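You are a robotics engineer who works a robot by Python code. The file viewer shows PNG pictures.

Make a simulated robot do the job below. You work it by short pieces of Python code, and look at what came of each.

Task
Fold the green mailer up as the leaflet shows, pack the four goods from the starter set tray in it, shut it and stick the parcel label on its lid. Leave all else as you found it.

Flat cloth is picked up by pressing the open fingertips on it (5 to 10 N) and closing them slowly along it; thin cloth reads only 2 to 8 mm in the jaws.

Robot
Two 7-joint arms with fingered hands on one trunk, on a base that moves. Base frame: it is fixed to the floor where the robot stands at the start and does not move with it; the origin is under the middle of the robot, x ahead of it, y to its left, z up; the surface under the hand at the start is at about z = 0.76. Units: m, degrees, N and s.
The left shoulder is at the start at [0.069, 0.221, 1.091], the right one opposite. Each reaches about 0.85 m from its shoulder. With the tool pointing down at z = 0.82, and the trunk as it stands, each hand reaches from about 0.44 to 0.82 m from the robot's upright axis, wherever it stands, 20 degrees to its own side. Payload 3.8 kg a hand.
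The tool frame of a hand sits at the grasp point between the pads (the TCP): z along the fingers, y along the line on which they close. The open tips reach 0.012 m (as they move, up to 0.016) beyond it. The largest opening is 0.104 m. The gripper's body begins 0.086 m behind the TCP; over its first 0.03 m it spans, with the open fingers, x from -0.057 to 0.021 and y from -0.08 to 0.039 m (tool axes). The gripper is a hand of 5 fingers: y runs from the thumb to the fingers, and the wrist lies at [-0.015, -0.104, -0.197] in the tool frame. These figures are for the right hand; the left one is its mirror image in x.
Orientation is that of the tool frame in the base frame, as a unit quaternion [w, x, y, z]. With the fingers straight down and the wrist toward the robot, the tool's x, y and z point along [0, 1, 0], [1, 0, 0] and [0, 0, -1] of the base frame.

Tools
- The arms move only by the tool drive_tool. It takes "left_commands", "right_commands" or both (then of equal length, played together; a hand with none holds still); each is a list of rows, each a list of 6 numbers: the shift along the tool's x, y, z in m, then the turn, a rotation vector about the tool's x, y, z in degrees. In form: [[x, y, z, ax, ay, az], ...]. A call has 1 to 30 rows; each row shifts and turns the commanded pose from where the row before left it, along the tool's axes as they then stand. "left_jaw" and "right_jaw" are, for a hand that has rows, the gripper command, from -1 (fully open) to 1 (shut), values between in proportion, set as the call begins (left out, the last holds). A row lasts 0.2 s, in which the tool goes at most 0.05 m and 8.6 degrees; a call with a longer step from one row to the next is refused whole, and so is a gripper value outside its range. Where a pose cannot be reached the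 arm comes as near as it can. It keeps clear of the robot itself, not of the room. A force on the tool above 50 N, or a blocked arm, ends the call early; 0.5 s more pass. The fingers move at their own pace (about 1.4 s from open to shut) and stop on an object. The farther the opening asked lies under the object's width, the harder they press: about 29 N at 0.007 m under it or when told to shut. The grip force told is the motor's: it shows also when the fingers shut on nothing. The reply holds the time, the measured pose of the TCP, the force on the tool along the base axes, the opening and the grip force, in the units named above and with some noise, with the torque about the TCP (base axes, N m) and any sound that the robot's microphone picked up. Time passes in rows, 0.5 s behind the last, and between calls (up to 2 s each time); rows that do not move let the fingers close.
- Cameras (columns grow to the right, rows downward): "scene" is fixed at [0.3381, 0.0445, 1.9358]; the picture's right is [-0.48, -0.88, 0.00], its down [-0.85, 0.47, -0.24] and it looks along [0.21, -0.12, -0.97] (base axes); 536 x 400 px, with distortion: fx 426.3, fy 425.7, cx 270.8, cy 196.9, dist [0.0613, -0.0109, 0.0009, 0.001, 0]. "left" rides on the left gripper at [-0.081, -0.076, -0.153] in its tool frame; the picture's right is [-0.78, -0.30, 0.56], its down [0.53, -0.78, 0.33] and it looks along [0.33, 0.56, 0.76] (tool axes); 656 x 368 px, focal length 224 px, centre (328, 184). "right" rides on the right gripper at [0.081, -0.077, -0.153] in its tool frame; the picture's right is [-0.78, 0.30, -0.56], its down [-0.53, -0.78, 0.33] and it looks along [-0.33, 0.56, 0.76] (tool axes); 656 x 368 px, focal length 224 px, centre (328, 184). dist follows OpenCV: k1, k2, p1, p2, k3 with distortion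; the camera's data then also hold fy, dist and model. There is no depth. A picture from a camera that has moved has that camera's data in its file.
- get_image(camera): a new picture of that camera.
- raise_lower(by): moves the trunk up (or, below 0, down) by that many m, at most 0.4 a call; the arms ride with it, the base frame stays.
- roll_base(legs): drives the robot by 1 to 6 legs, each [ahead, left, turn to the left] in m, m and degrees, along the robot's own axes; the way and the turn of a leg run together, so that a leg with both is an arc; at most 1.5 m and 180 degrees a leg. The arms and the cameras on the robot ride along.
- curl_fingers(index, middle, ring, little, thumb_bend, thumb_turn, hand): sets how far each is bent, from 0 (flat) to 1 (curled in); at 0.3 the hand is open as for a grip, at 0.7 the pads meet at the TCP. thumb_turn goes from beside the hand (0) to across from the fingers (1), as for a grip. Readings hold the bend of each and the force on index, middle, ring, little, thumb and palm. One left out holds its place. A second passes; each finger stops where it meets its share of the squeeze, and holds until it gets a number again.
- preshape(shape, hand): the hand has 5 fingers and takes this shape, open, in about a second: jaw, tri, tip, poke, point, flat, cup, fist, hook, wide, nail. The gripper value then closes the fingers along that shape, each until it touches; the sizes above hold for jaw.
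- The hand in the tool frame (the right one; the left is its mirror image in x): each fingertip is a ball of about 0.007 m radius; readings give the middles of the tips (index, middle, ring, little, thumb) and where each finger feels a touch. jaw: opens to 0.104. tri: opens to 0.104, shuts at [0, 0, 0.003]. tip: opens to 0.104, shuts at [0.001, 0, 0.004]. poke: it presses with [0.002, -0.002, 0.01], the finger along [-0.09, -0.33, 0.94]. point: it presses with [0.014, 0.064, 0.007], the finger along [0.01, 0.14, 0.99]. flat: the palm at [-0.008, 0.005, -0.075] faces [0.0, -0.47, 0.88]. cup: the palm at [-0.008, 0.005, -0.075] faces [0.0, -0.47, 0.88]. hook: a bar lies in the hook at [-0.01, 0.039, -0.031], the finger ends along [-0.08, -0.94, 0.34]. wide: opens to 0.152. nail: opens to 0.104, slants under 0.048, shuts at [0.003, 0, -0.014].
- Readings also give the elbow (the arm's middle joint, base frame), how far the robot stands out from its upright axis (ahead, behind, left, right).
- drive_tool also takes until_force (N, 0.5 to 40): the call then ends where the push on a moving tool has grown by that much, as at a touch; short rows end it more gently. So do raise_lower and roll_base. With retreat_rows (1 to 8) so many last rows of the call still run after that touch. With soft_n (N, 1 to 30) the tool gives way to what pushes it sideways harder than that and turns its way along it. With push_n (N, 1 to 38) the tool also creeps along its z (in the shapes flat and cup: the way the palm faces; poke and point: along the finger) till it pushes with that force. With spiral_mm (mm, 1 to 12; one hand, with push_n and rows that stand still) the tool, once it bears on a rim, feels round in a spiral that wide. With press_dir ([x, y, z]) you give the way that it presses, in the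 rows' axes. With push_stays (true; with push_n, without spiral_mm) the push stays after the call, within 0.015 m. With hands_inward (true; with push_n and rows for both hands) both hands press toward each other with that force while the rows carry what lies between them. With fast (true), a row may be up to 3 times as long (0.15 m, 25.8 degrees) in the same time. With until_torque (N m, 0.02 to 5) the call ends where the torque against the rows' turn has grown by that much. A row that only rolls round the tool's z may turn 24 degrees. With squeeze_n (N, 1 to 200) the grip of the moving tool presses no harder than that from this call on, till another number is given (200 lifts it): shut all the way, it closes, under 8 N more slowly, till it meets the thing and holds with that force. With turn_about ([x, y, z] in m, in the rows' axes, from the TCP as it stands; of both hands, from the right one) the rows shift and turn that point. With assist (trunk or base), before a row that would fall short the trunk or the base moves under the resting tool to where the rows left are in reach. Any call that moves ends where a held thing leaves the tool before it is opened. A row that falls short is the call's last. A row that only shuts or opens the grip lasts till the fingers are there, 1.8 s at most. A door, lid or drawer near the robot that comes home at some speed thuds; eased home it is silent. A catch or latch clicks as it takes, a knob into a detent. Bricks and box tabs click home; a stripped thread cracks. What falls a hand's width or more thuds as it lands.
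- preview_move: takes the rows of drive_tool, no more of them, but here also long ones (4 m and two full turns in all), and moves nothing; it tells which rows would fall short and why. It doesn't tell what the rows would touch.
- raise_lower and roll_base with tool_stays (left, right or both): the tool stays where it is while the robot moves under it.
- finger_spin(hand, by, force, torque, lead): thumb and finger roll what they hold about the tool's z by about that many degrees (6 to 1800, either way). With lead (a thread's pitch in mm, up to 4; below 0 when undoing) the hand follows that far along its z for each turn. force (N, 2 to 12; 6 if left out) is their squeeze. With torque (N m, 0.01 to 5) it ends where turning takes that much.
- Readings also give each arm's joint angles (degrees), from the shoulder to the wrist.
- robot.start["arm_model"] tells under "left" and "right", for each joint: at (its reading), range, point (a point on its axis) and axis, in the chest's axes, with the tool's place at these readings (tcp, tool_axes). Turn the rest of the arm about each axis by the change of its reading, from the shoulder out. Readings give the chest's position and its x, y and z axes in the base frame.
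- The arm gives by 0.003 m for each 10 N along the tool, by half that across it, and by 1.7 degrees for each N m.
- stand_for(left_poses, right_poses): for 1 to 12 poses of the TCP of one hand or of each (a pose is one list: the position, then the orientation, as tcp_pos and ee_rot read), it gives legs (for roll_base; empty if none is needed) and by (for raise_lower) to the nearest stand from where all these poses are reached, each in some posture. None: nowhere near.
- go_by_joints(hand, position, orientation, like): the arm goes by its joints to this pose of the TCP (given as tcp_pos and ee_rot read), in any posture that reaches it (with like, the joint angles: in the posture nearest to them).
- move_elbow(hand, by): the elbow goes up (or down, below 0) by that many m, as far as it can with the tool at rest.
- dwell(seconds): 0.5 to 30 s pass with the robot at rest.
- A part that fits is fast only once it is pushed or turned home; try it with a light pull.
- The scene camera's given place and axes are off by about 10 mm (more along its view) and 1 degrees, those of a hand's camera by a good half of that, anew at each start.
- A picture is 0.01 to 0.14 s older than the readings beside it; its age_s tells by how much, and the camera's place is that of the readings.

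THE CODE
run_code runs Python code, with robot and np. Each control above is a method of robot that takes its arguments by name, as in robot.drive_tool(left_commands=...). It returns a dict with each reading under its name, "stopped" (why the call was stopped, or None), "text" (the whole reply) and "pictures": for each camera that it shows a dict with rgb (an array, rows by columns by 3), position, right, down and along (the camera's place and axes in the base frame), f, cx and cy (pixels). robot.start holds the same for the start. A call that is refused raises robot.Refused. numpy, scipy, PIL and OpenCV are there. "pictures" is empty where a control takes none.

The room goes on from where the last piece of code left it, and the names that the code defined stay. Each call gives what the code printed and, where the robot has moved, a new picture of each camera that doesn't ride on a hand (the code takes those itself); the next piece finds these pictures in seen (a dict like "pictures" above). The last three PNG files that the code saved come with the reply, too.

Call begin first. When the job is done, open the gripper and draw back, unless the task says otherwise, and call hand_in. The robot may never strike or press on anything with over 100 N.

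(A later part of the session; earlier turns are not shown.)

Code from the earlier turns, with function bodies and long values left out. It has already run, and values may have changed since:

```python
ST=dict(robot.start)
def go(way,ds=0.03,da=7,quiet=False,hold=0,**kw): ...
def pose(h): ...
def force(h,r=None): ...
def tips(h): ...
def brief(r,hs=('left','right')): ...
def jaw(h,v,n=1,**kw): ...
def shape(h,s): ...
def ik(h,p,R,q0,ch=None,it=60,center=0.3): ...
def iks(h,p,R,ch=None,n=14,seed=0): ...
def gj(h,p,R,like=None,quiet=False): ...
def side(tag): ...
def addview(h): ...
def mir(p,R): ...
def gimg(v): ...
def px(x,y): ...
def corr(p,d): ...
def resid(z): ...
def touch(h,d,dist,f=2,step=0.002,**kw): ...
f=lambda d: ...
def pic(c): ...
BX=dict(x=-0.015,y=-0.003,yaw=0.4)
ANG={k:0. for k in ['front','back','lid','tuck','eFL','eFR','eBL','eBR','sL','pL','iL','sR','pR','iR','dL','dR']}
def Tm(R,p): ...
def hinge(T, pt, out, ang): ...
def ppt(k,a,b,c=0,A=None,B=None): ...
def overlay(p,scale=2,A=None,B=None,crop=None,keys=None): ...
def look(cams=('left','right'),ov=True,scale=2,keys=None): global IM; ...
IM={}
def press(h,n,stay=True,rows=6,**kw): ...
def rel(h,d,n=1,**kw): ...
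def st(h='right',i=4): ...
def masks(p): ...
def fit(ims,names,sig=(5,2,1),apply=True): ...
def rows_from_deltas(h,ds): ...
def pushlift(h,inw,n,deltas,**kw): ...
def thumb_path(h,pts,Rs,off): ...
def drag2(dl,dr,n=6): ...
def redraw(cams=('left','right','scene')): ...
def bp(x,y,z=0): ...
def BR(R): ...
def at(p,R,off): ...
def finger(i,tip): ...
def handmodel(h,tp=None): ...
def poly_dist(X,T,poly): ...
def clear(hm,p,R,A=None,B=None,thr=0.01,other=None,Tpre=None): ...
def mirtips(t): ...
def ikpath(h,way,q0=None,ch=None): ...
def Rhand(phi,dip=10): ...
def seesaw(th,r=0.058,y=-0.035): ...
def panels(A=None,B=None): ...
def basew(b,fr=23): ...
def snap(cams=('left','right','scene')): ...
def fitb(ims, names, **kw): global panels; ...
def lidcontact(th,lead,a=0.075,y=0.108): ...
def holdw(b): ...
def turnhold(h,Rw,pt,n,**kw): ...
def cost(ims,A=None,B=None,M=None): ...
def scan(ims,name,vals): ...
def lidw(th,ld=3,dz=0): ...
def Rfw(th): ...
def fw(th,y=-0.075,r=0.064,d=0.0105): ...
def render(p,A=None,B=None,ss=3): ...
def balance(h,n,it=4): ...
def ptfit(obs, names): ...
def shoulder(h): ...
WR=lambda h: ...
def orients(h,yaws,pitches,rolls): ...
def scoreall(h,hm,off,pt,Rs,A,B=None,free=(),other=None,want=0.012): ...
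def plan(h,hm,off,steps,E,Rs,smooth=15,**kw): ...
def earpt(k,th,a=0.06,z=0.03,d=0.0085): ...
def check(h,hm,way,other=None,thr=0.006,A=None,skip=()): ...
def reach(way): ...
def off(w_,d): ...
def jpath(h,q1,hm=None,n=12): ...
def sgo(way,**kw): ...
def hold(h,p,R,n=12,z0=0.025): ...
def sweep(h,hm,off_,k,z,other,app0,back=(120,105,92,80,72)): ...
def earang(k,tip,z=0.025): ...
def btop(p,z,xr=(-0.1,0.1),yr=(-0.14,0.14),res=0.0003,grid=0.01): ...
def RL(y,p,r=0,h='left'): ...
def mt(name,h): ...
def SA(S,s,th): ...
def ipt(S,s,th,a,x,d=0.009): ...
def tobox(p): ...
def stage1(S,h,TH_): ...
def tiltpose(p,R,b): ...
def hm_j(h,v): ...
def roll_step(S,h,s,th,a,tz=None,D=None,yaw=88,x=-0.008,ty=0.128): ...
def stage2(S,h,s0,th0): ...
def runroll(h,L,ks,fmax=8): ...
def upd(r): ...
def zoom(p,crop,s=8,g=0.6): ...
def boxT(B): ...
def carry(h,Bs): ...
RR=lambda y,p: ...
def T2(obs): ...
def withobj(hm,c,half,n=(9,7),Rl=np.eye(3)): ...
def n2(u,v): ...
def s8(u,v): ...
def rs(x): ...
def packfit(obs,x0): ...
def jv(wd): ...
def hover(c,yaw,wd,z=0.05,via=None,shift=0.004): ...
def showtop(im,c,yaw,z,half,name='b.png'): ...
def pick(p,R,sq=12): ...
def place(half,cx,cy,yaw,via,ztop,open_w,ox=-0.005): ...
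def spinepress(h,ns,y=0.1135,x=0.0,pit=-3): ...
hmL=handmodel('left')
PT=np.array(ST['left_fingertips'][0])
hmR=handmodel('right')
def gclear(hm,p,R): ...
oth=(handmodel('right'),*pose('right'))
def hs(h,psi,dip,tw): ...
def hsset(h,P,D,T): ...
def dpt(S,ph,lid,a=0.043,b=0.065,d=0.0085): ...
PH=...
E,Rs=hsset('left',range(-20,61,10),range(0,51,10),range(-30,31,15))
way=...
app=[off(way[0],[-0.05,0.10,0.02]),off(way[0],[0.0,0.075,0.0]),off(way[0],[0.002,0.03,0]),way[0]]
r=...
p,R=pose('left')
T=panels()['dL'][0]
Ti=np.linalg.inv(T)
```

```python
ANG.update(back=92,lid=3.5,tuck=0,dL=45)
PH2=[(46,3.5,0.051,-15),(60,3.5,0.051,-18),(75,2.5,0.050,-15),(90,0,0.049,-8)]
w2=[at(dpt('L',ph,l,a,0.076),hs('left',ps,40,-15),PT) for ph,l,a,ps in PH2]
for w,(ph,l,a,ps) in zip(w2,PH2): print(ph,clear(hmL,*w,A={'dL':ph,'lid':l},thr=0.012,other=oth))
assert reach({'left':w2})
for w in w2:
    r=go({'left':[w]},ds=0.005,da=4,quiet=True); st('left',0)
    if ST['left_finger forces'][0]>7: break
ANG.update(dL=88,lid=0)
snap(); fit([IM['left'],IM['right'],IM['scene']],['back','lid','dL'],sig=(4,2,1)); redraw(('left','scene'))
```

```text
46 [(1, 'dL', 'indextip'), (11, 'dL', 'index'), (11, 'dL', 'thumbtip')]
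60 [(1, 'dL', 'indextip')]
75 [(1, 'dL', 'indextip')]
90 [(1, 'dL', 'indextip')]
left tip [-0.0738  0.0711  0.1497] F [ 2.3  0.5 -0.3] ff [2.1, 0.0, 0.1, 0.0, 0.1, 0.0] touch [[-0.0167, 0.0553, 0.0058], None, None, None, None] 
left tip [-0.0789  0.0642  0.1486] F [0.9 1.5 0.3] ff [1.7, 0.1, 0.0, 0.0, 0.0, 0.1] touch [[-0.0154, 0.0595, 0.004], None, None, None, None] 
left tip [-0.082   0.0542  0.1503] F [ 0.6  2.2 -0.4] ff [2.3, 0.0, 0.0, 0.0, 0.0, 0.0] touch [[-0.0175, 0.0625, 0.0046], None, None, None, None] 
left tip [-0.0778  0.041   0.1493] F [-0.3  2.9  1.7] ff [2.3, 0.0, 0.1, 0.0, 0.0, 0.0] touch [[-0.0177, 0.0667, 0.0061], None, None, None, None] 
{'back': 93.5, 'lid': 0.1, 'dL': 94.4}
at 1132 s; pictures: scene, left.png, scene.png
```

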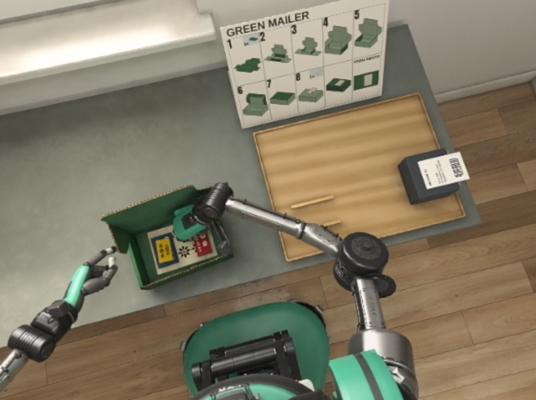

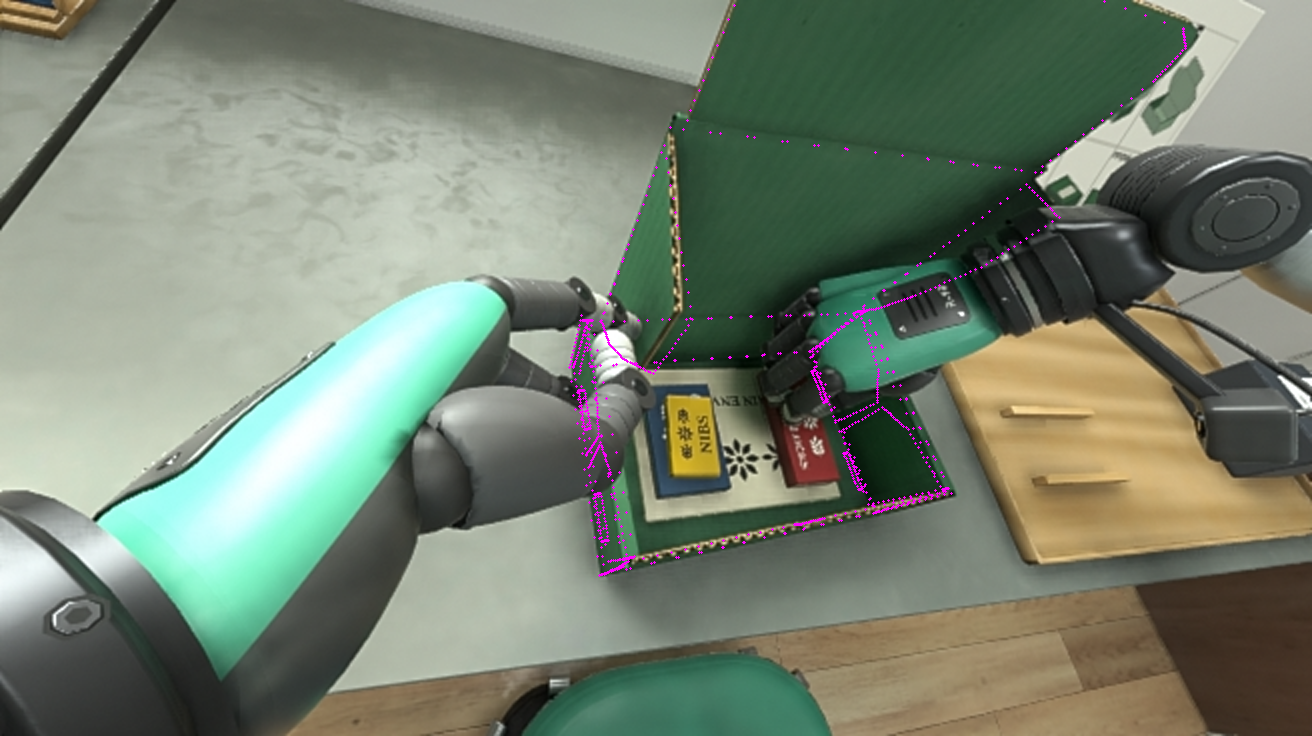

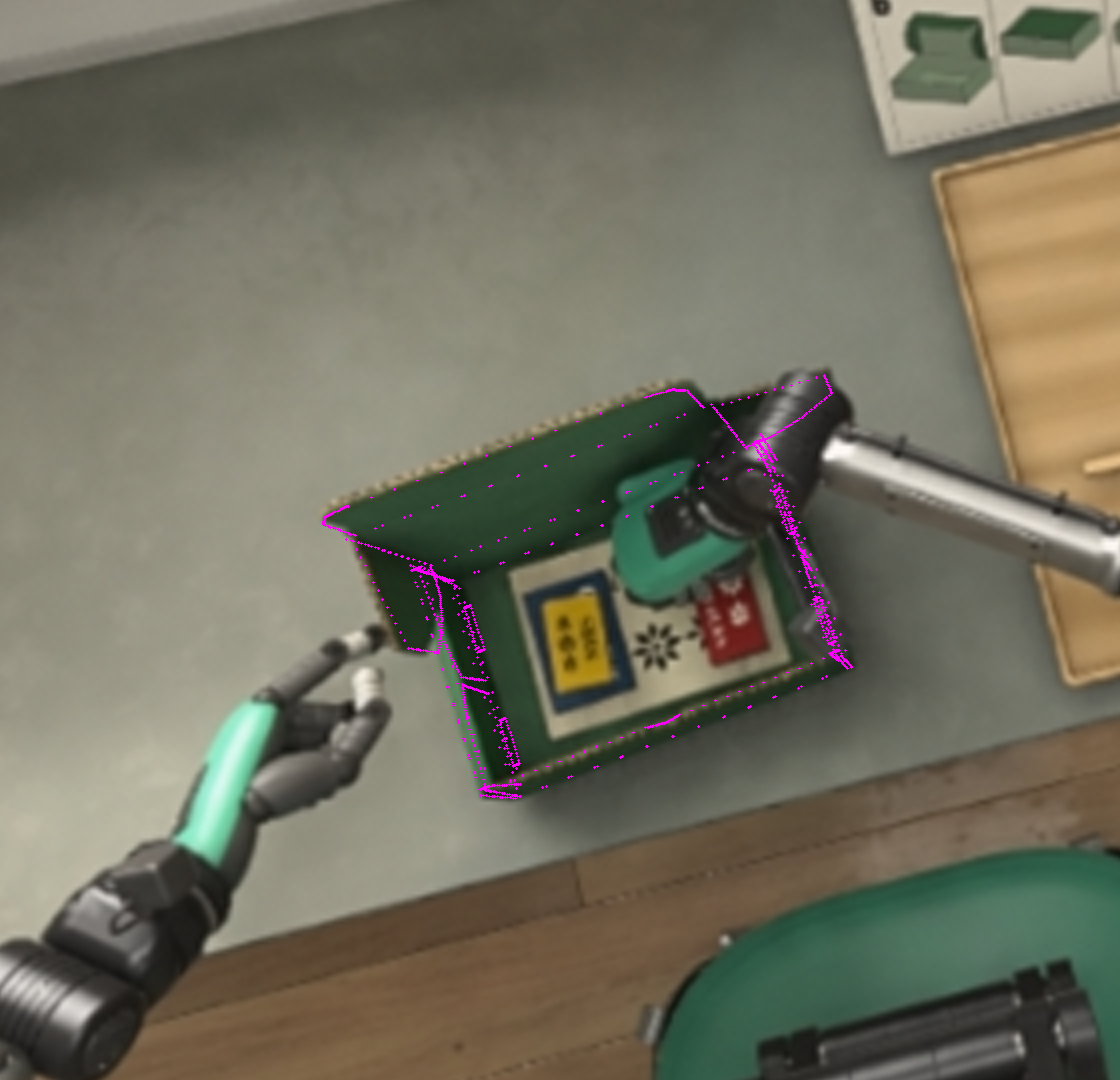

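```python
ANG.update(back=92,lid=1.5,dL=92)
PH3=[(103,-1,0.048,0),(115,-4,0.049,5),(126,-7,0.050,10)]
w3=[at(dpt('L',ph,l,a,0.078),hs('left',ps,40,-15),PT) for ph,l,a,ps in PH3]
for w,(ph,l,a,ps) in zip(w3,PH3): print(ph,clear(hmL,*w,A={'dL':ph,'lid':l},thr=0.012,other=oth))
assert reach({'left':w3})
for w in w3:
    r=go({'left':[w]},ds=0.005,da=4,quiet=True); st('left',0)
    if ST['left_finger forces'][0]>7: break
ANG.update(dL=124,lid=-6)
snap(); fit([IM['left'],IM['right'],IM['scene']],['back','lid','dL'],sig=(4,2,1)); redraw()
```

```text
103 [(1, 'dL', 'indextip')]
115 [(1, 'dL', 'indextip')]
126 [(1, 'dL', 'indextip')]
left tip [-0.0749  0.031   0.1542] F [-0.5  2.  -0.4] ff [1.7, 0.0, 0.0, 0.0, 0.0, 0.0] touch [[-0.019, 0.0698, 0.0049], None, None, None, None] 
left tip [-0.0733  0.0174  0.1561] F [-0.6  1.9  0.3] ff [2.0, 0.0, 0.0, 0.0, 0.1, 0.0] touch [[-0.0176, 0.0636, 0.0065], None, None, None, None] 
left tip [-0.0607  0.012   0.1609] F [-0.5  2.4  0.1] ff [1.9, 0.0, 0.0, 0.0, 0.0, 0.0] touch [[-0.0179, 0.0692, 0.0047], None, None, None, None] 
{'back': 90.7, 'lid': -5.9, 'dL': 127.1}
at 1136 s; pictures: scene, left.png, right.png, scene.png
```

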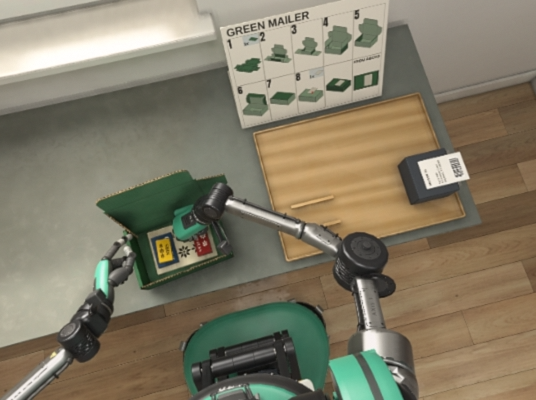

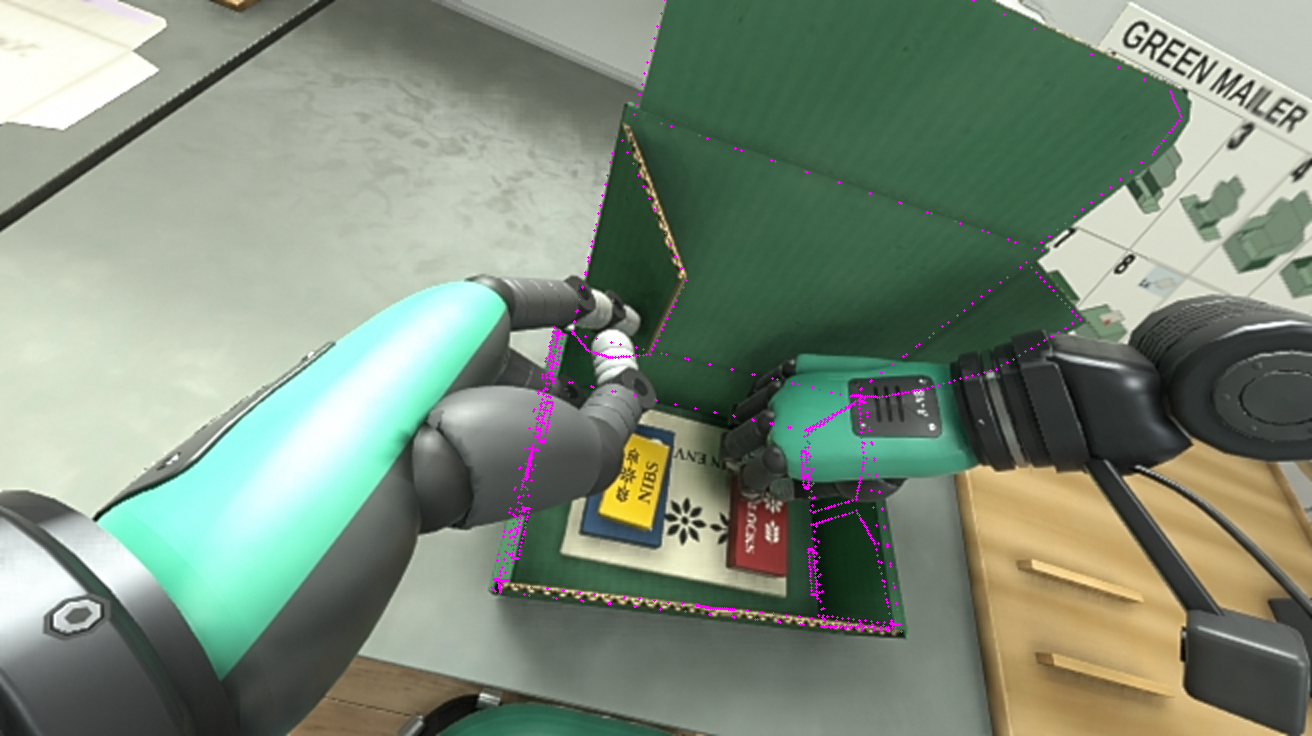

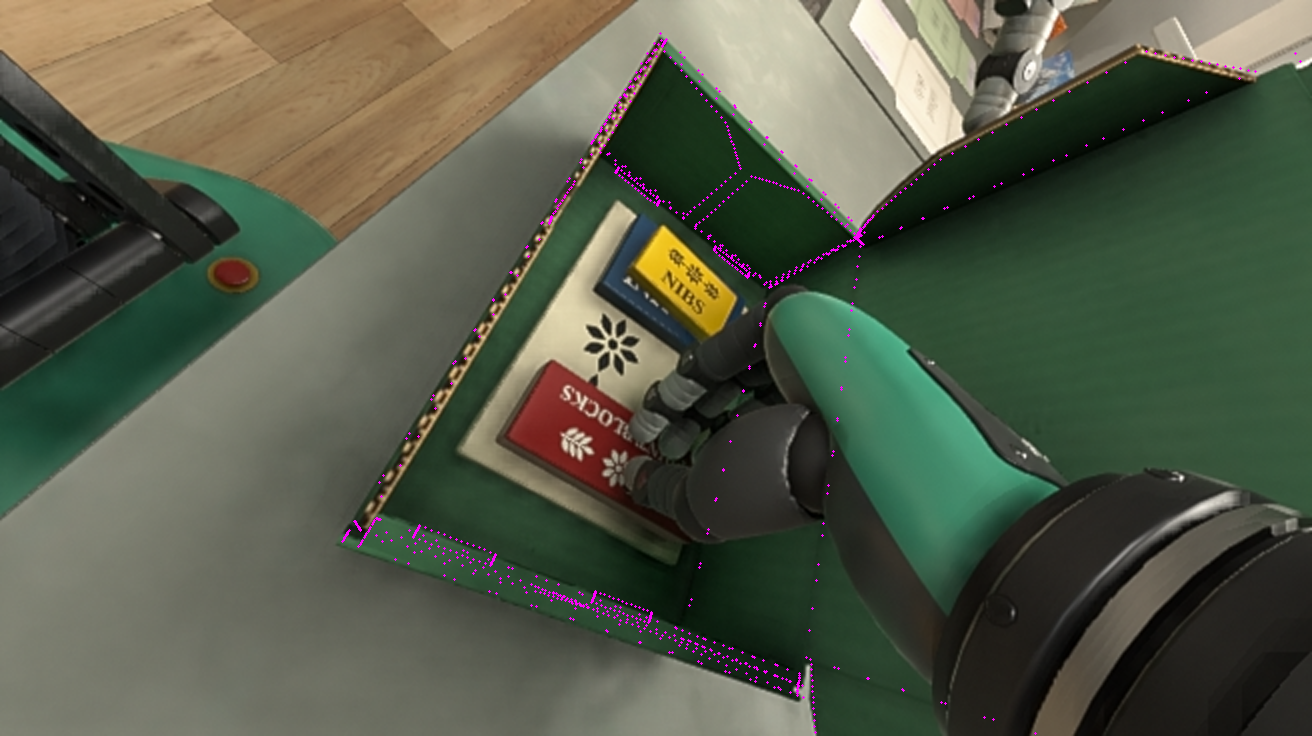

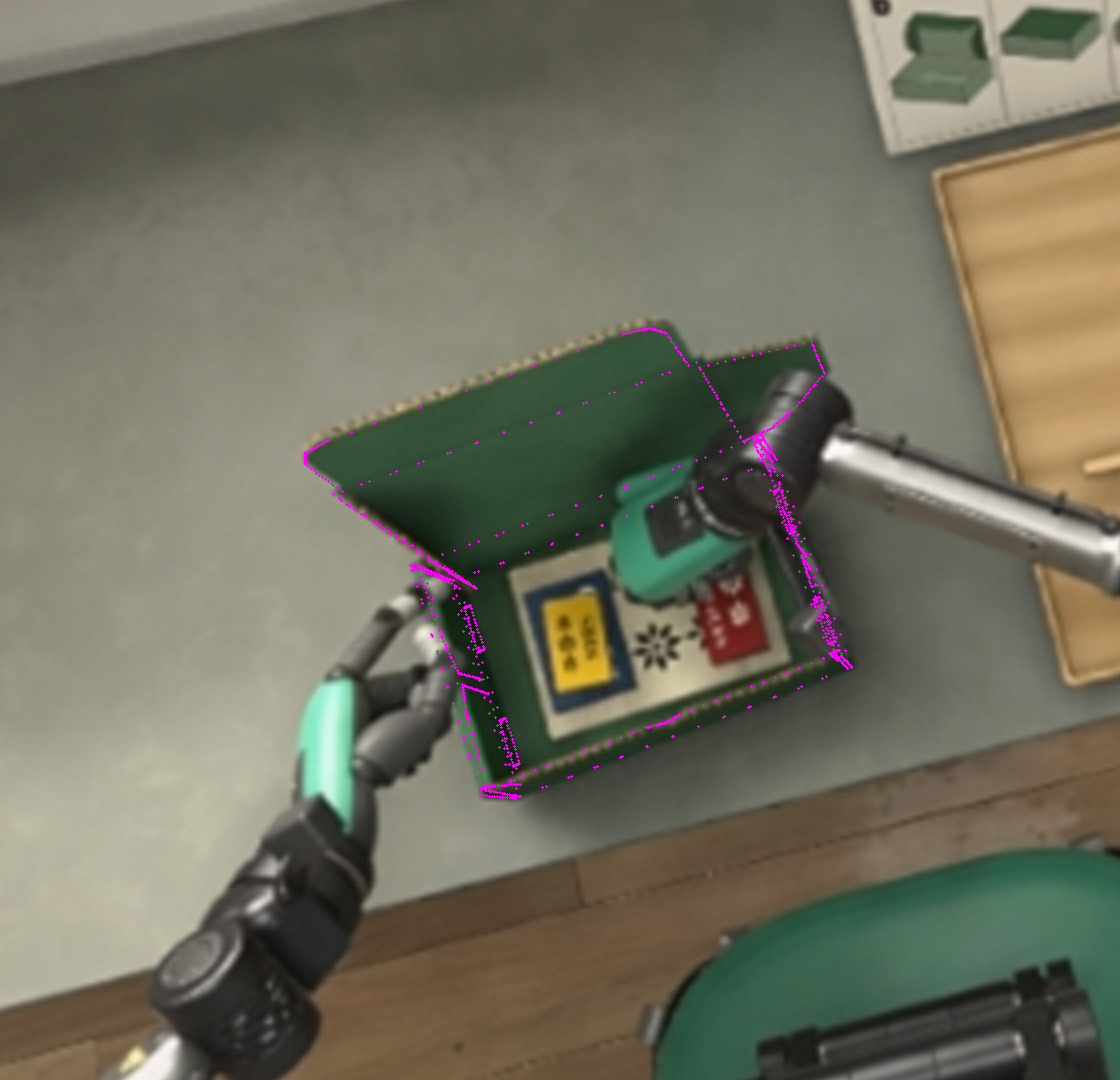

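```python
bk=[at(dpt('L',ph,l,a,0.078),hs('left',ps,40,-15),PT) for ph,l,a,ps in [(112,-4,0.049,5),(97,-3,0.049,0),(80,-3,0.05,-5),(62,-3,0.052,-5)]]
bk.append(off(bk[-1],[-0.02,0.04,0.01]))
sgo({'left':bk},ds=0.008,da=4,quiet=True,hold=2); st('left',0)
ANG.update(dL=85,lid=-4)
snap(); fit([IM['left'],IM['right'],IM['scene']],['back','lid','dL'],sig=(4,2,1)); redraw(('left','right'))
```

```text
left tip [-0.0924  0.1026  0.1664] F [-0.7  0.6 -1.5] ff [0.1, 0.0, 0.0, 0.1, 0.0, 0.0] touch None 
{'back': 90.2, 'lid': -2.7, 'dL': 91.0}
at 1140 s; pictures: scene, left.png, right.png
```

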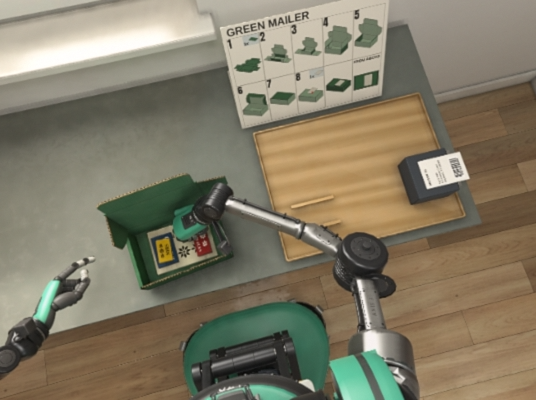

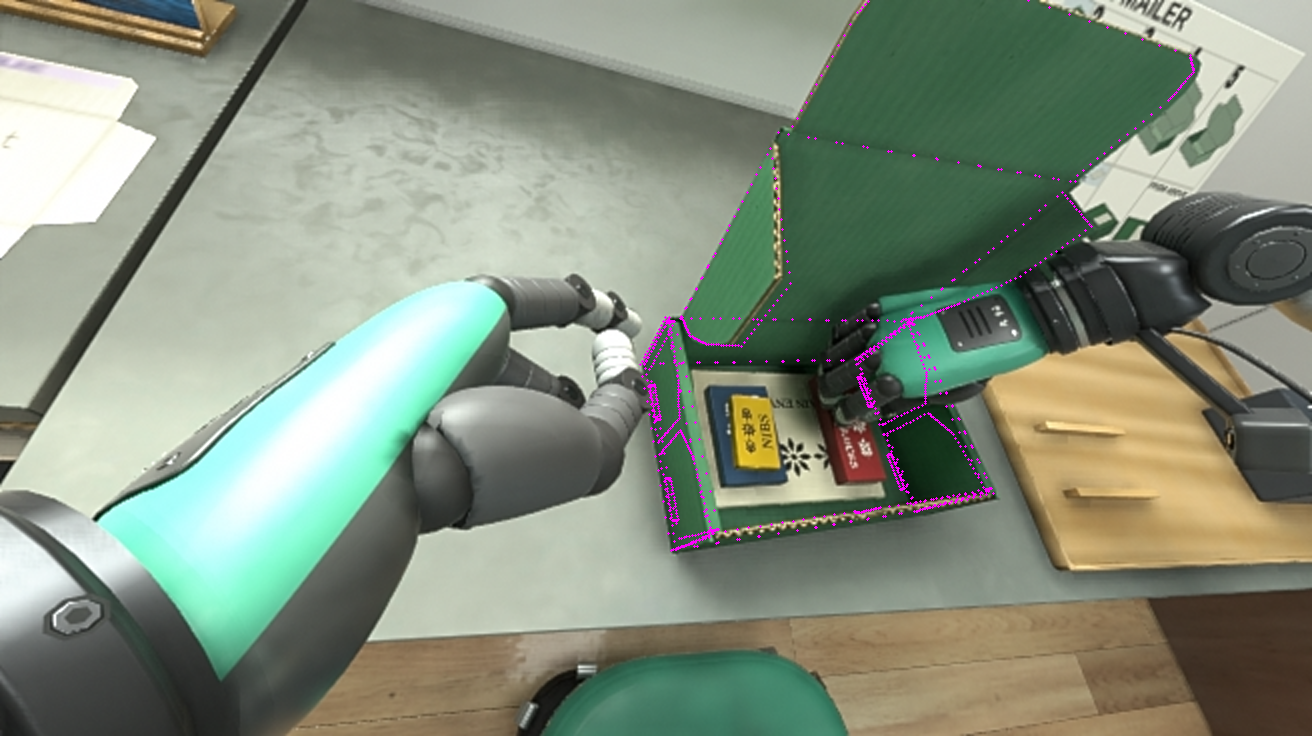

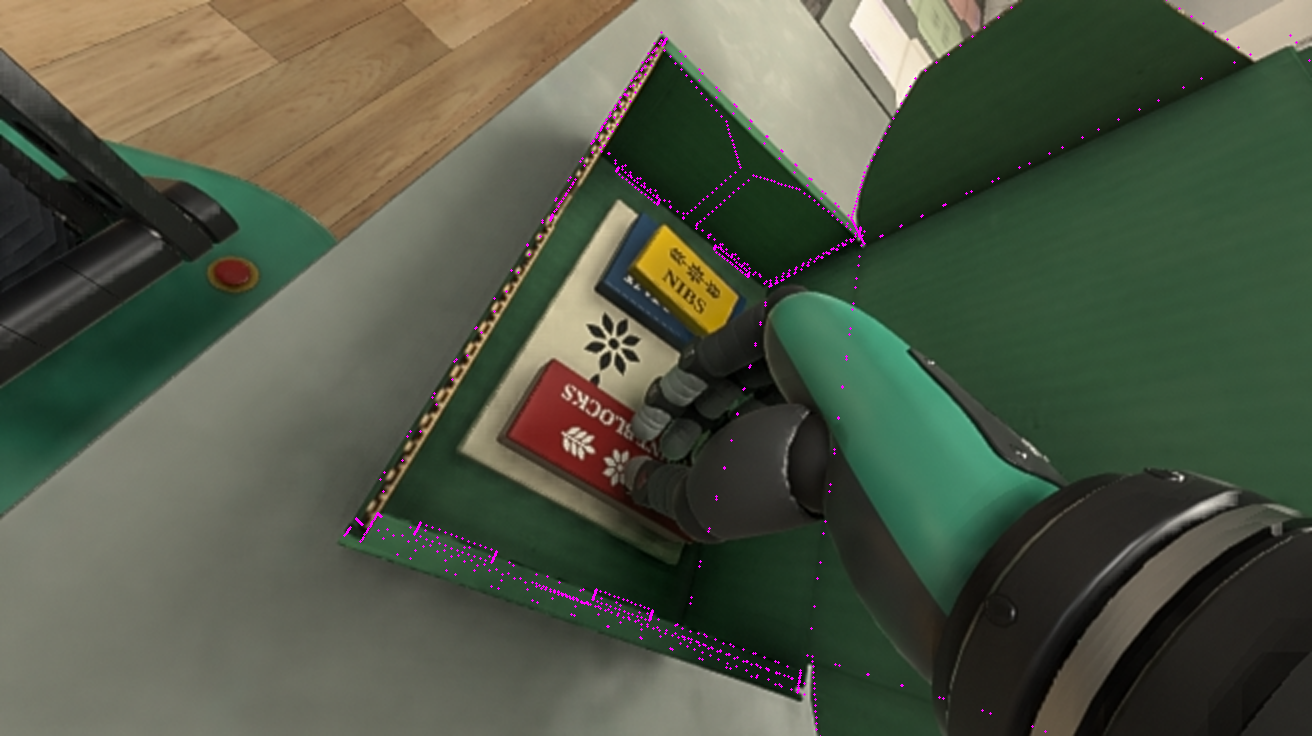

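```python
ANG.update(dL=86)
rel('right',[0,0,0.02],3); rel('right',BR(np.eye(3))@np.array([-0.02,0,0.075]),4)
w=[(bp(-0.06,-0.24,0.17),hs('right',-5,50,-15))]
print(check('right',hmR,w)); sgo({'right':w},ds=0.02,da=5,quiet=True,hold=1)
shape('right','point')
shape('left','jaw'); jaw('left',0.88,n=3)
hmL=handmodel('left'); hmR=handmodel('right'); PTR=np.array(ST['right_fingertips'][0])
FT=(np.array(ST['left_fingertips'][1])+np.array(ST['left_fingertips'][0]))/2
RH=RL(85,20); wH=at(bp(0.009,0.042,0.0445),RH,FT)
print([c for c in clear(hmL,*wH,thr=0.025) if c[1] not in('base','table')][:8],gclear(hmL,*wH))
w=[(bp(-0.075,0.14,0.15),RL(70,0)),off(wH,[-0.07,0,0.085]),off(wH,[-0.01,0,0.06]),off(wH,[0,0,0.014])]
print(check('left',hmL,w,(hmR,*pose('right'))),reach({'left':w}))
```

```text
True
[(11, 'lid', 'palm'), (12, 'dL', 'wrist'), (15, 'lid', 'little'), (18, 'back', 'little'), (18, 'back', 'littletip'), (18, 'lid', 'littletip'), (22, 'tuck', 'wrist')] [13, 0, 56]
True True
at 1152 s; pictures: scene
```

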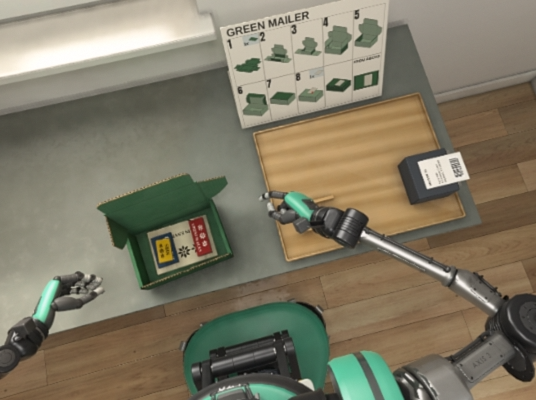

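```python
go({'left':w[:3]},ds=0.02,da=5,quiet=True,hold=1); go({'left':w[3:]},ds=0.01,quiet=True,hold=1)
r=touch('left',[0,0,-1],0.022,2.5,0.0015); dn=[float(x) for x in pose('left')[1].T@np.array([0,0,-1.])]
r=press('left',14,press_dir=dn); brief(ST,['left']); print(tobox(tips('left')[0]),tobox(tips('left')[1]))
oth=(handmodel('left'),*pose('left'))
snap(); fit([IM['left'],IM['right'],IM['scene']],['x','y','yaw','back','lid'],sig=(4,2,1)); redraw()
```

```text
left p [-0.085  -0.03    0.0468] F [-0.9  0.4 16.2] w 0.0065 g 0.1 ff [8.8, 6.4, 0.0, 0.1, 0.0, 0.1] j [55, 45, -72, 97, 71, -67, -30]
[0.0014 0.0384 0.0419] [0.0182 0.0398 0.041 ]
{'x': -0.0883, 'y': -0.0731, 'yaw': 7.2, 'back': 92.1, 'lid': -7.3}
at 1166 s; pictures: scene, left.png, right.png, scene.png
```

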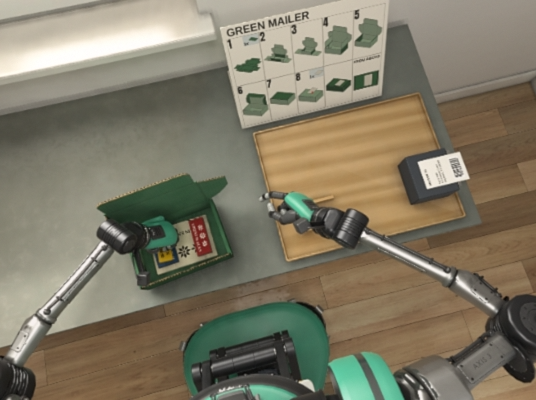

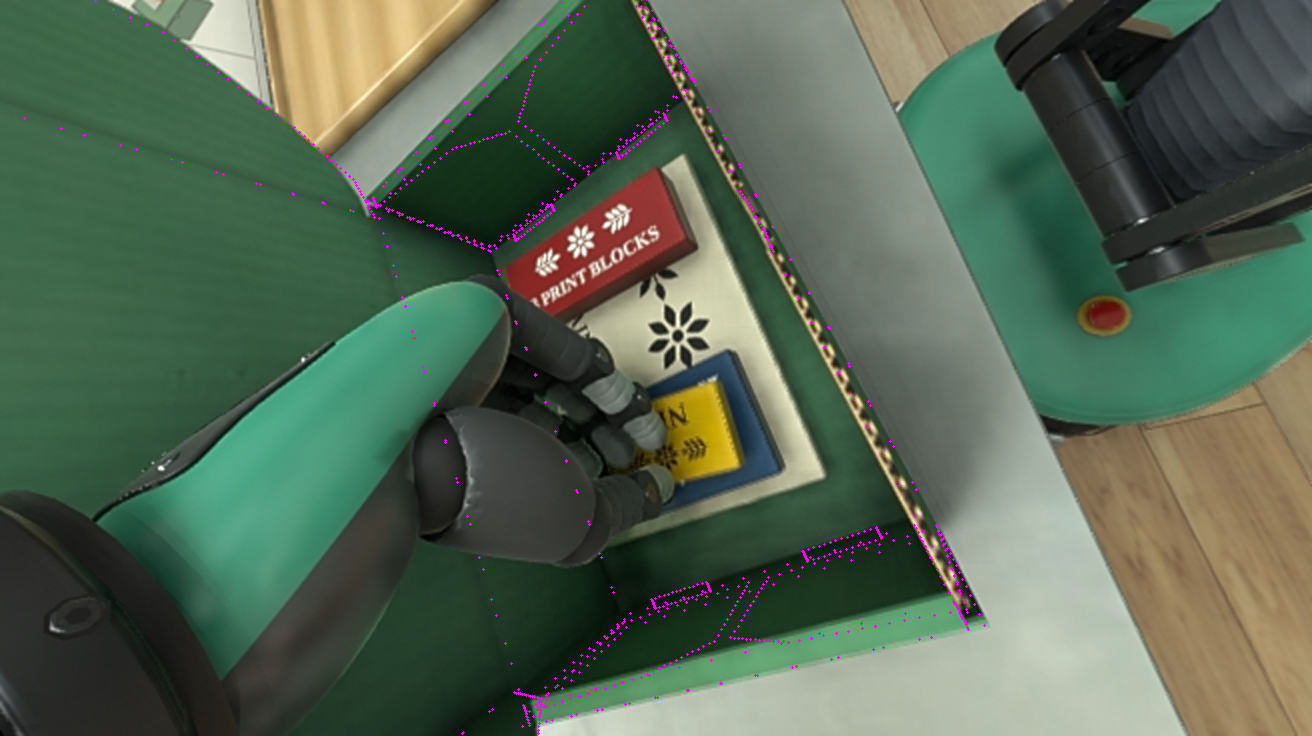

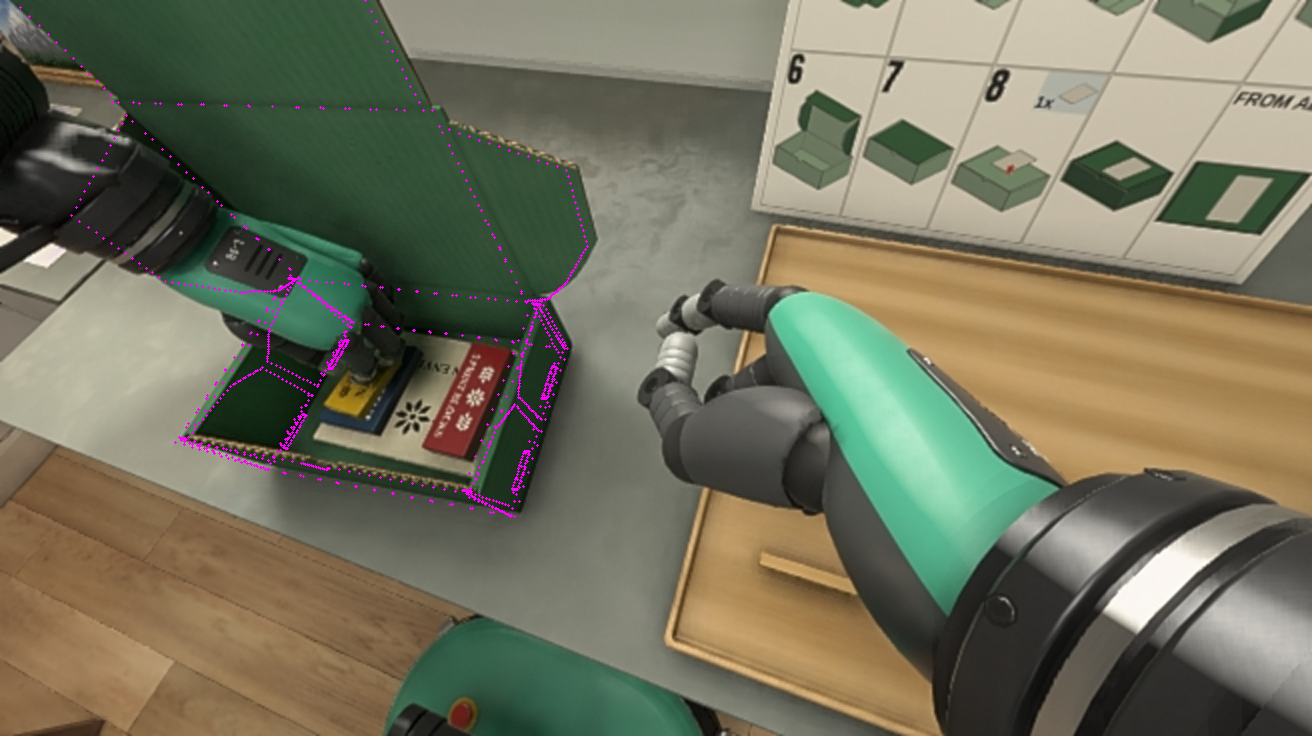

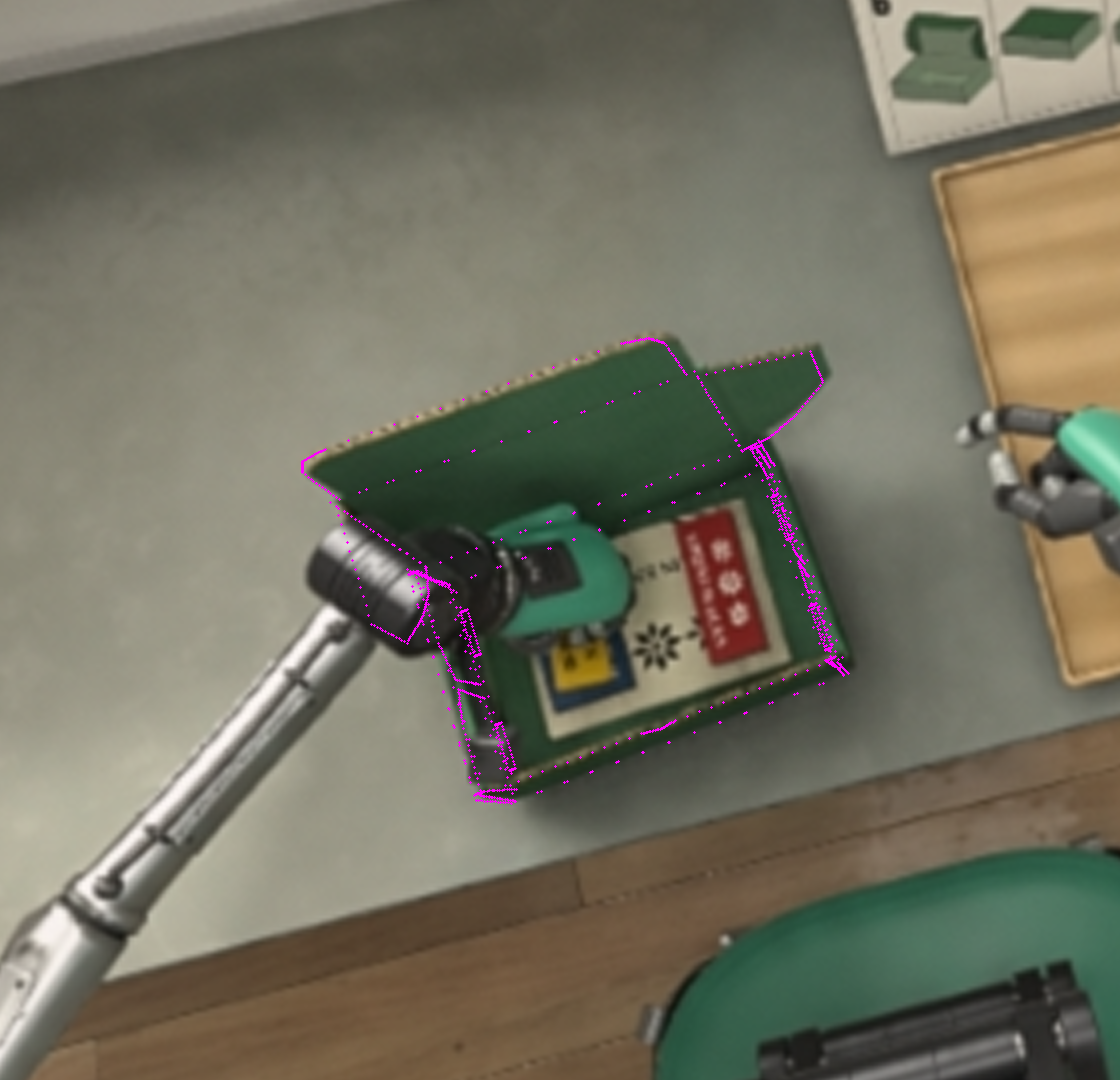

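```python
BX.update(x=-0.0853,y=-0.076,yaw=7.6); ANG.update(back=90,lid=-3)
fit([IM['right'],IM['scene']],['x','y','yaw','lid'],sig=(3,1))
l0=ANG['lid']
PHR=[(-10,l0,0.053,-12),(0,l0,0.053,-20),(15,3,0.053,-20),(30,5.5,0.053,-20),(45,5.5,0.052,-18),(60,5.5,0.051,-18),(75,4.5,0.050,-15),(90,2,0.049,-8)]
wR=[at(dpt('R',ph,l,a,0.076),hs('right',ps,40,-15),PTR) for ph,l,a,ps in PHR]
for w,(ph,l,a,ps) in zip(wR,PHR): print(ph,clear(hmR,*w,A={'dR':max(ph,0),'lid':l},thr=0.010,other=oth))
app=[off(wR[0],[-0.05,-0.09,0.02]),off(wR[0],[0.0,-0.07,0.0]),off(wR[0],[0.002,-0.03,0]),wR[0]]
print(check('right',hmR,app,oth),reach({'right':app+wR[1:]}))
print(ikpath('right',app+wR[1:]))
```

```text
{'x': -0.0837, 'y': -0.078, 'yaw': 7.4, 'lid': -2.3}
-10 [(1, 'dR', 'thumbtip'), (10, 'dR', 'indextip')]
0 [(1, 'dR', 'indextip'), (4, 'dR', 'index'), (9, 'dR', 'thumbtip')]
15 [(1, 'dR', 'indextip'), (7, 'dR', 'thumbtip'), (8, 'dR', 'index')]
30 [(1, 'dR', 'indextip'), (8, 'dR', 'thumbtip')]
45 [(1, 'dR', 'indextip'), (10, 'dR', 'thumbtip')]
60 [(1, 'dR', 'indextip')]
75 [(1, 'dR', 'indextip')]
90 [(1, 'dR', 'indextip')]
 seg 3 {('dR', 'thumbtip'): 1}
False True
[([33, 67, -43, 107, 100, -43, 28], np.float64(0.0), 37, [-0.41, -0.66, 0.35]), ([36, 53, -41, 95, 92, -49, 28], np.float64(0.0), 49, [-0.37, -0.61, 0.31]), ([36, 48, -42, 98, 84, -49, 35], np.float64(0.0), 46, [-0.36, -0.6, 0.29]), ([36, 45, -43, 100, 78, -49, 40], np.float64(0.0), 44, [-0.36, -0.59, 0.28]), ([37, 44, -41, 95, 87, -55, 27], np.float64(0.0), 49, [-0.35, -0.58, 0.28]), ([33, 46, -39, 100, 86, -55, 28], np.float64(0.0), 44, [-0.37, -0.59, 0.28]), ([29, 48, -37, 104, 85, -54, 30], np.float64(0.0), 40, [-0.38, -0.6, 0.28]), ([27, 49, -37, 108, 81, -51, 35], np.float64(0.0), 36, [-0.39, -0.6, 0.28]), ([26, 50, -37, 111, 79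, -50, 37], np.float64(0.0), 33, [-0.39, -0.6, 0.28]), ([24, 50, -39, 114, 72, -48, 45], np.float64(0.0), 30, [-0.4, -0.61, 0.28]), ([23, 49, -40, 119, 58, -47, 62], np.float64(0.0), 25, [-0.4, -0.6, 0.27])]
at 1166 s; pictures: scene
```

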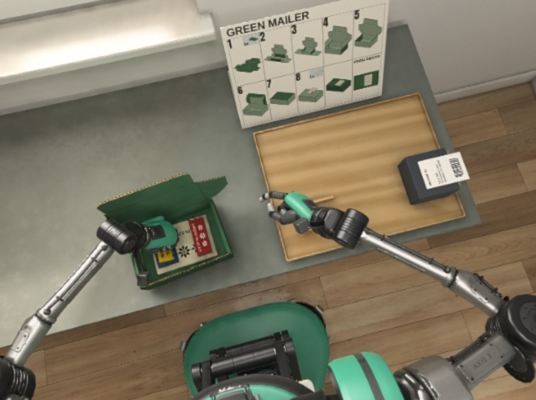

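```python
wR[0]=at(dpt('R',-7,l0,0.055,0.076),hs('right',-18,40,-15),PTR)
print(clear(hmR,*wR[0],thr=0.010))
app=[off(wR[0],[-0.05,-0.09,0.02]),off(wR[0],[0.0,-0.07,0.0]),off(wR[0],[0.001,-0.03,0]),wR[0]]
go({'right':app[:2]},ds=0.02,da=5,quiet=True,hold=1)
r=go({'right':app[2:]},ds=0.006,quiet=True,until_force=2.5); st('right',0); assert not r['stopped']
for w,q in zip(wR[1:],PHR[1:]):
    r=go({'right':[w]},ds=0.006,da=4,quiet=True); st('right',0); ANG.update(dR=q[0],lid=q[1])
    if ST['right_finger forces'][0]>4.5 or ST['right_finger forces'][4]>1.2: break
snap(); fit([IM['right'],IM['scene']],['back','lid','dR'],sig=(4,2,1)); redraw()
```

```text
[(4, 'dR', 'thumbtip'), (7, 'dR', 'indextip')]
right tip [ 0.0295 -0.2233  0.1523] F [ 0.4 -0.5 -0.6] ff [0.0, 0.0, 0.0, 0.0, 0.0, 0.0] touch None 
right tip [ 0.0247 -0.2241  0.1518] F [-0.5  1.1 -0.4] ff [0.1, 0.0, 0.0, 0.1, 0.0, 0.0] touch None 
right tip [ 0.0071 -0.2281  0.1533] F [ 1.8  1.  -0.1] ff [1.2, 0.0, 0.0, 0.0, 0.0, 0.0] touch [[0.0146, 0.0579, 0.002], None, None, None, None] 
right tip [-0.013  -0.2279  0.1502] F [ 2.3 -1.9 -0.6] ff [2.4, 0.0, 0.1, 0.0, 0.0, 0.0] touch [[0.0138, 0.0592, 0.0029], None, None, None, None] 
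right tip [-0.0237 -0.2235  0.1495] F [ 1.6 -1.5 -1.2] ff [2.1, 0.0, 0.0, 0.1, 0.0, 0.0] touch [[0.0155, 0.0577, 0.0045], None, None, None, None] 
right tip [-0.039  -0.2105  0.1486] F [ 0.5 -2.3  0.4] ff [2.3, 0.1, 0.1, 0.0, 0.1, 0.1] touch [[0.0166, 0.06, 0.0044], None, None, None, None] 
right tip [-0.0385 -0.2005  0.1491] F [-0.1 -2.6  0.6] ff [2.2, 0.1, 0.1, 0.1, 0.0, 0.1] touch [[0.0186, 0.0643, 0.0046], None, None, None, None] 
right tip [-0.0419 -0.1872  0.1502] F [-0.3 -2.7  0.9] ff [2.5, 0.0, 0.0, 0.0, 0.0, 0.0] touch [[0.0178, 0.0686, 0.0045], None, None, None, None] 
{'back': 92.0, 'lid': 0.4, 'dR': 90.0}
at 1181 s; pictures: scene, left.png, right.png, scene.png
```

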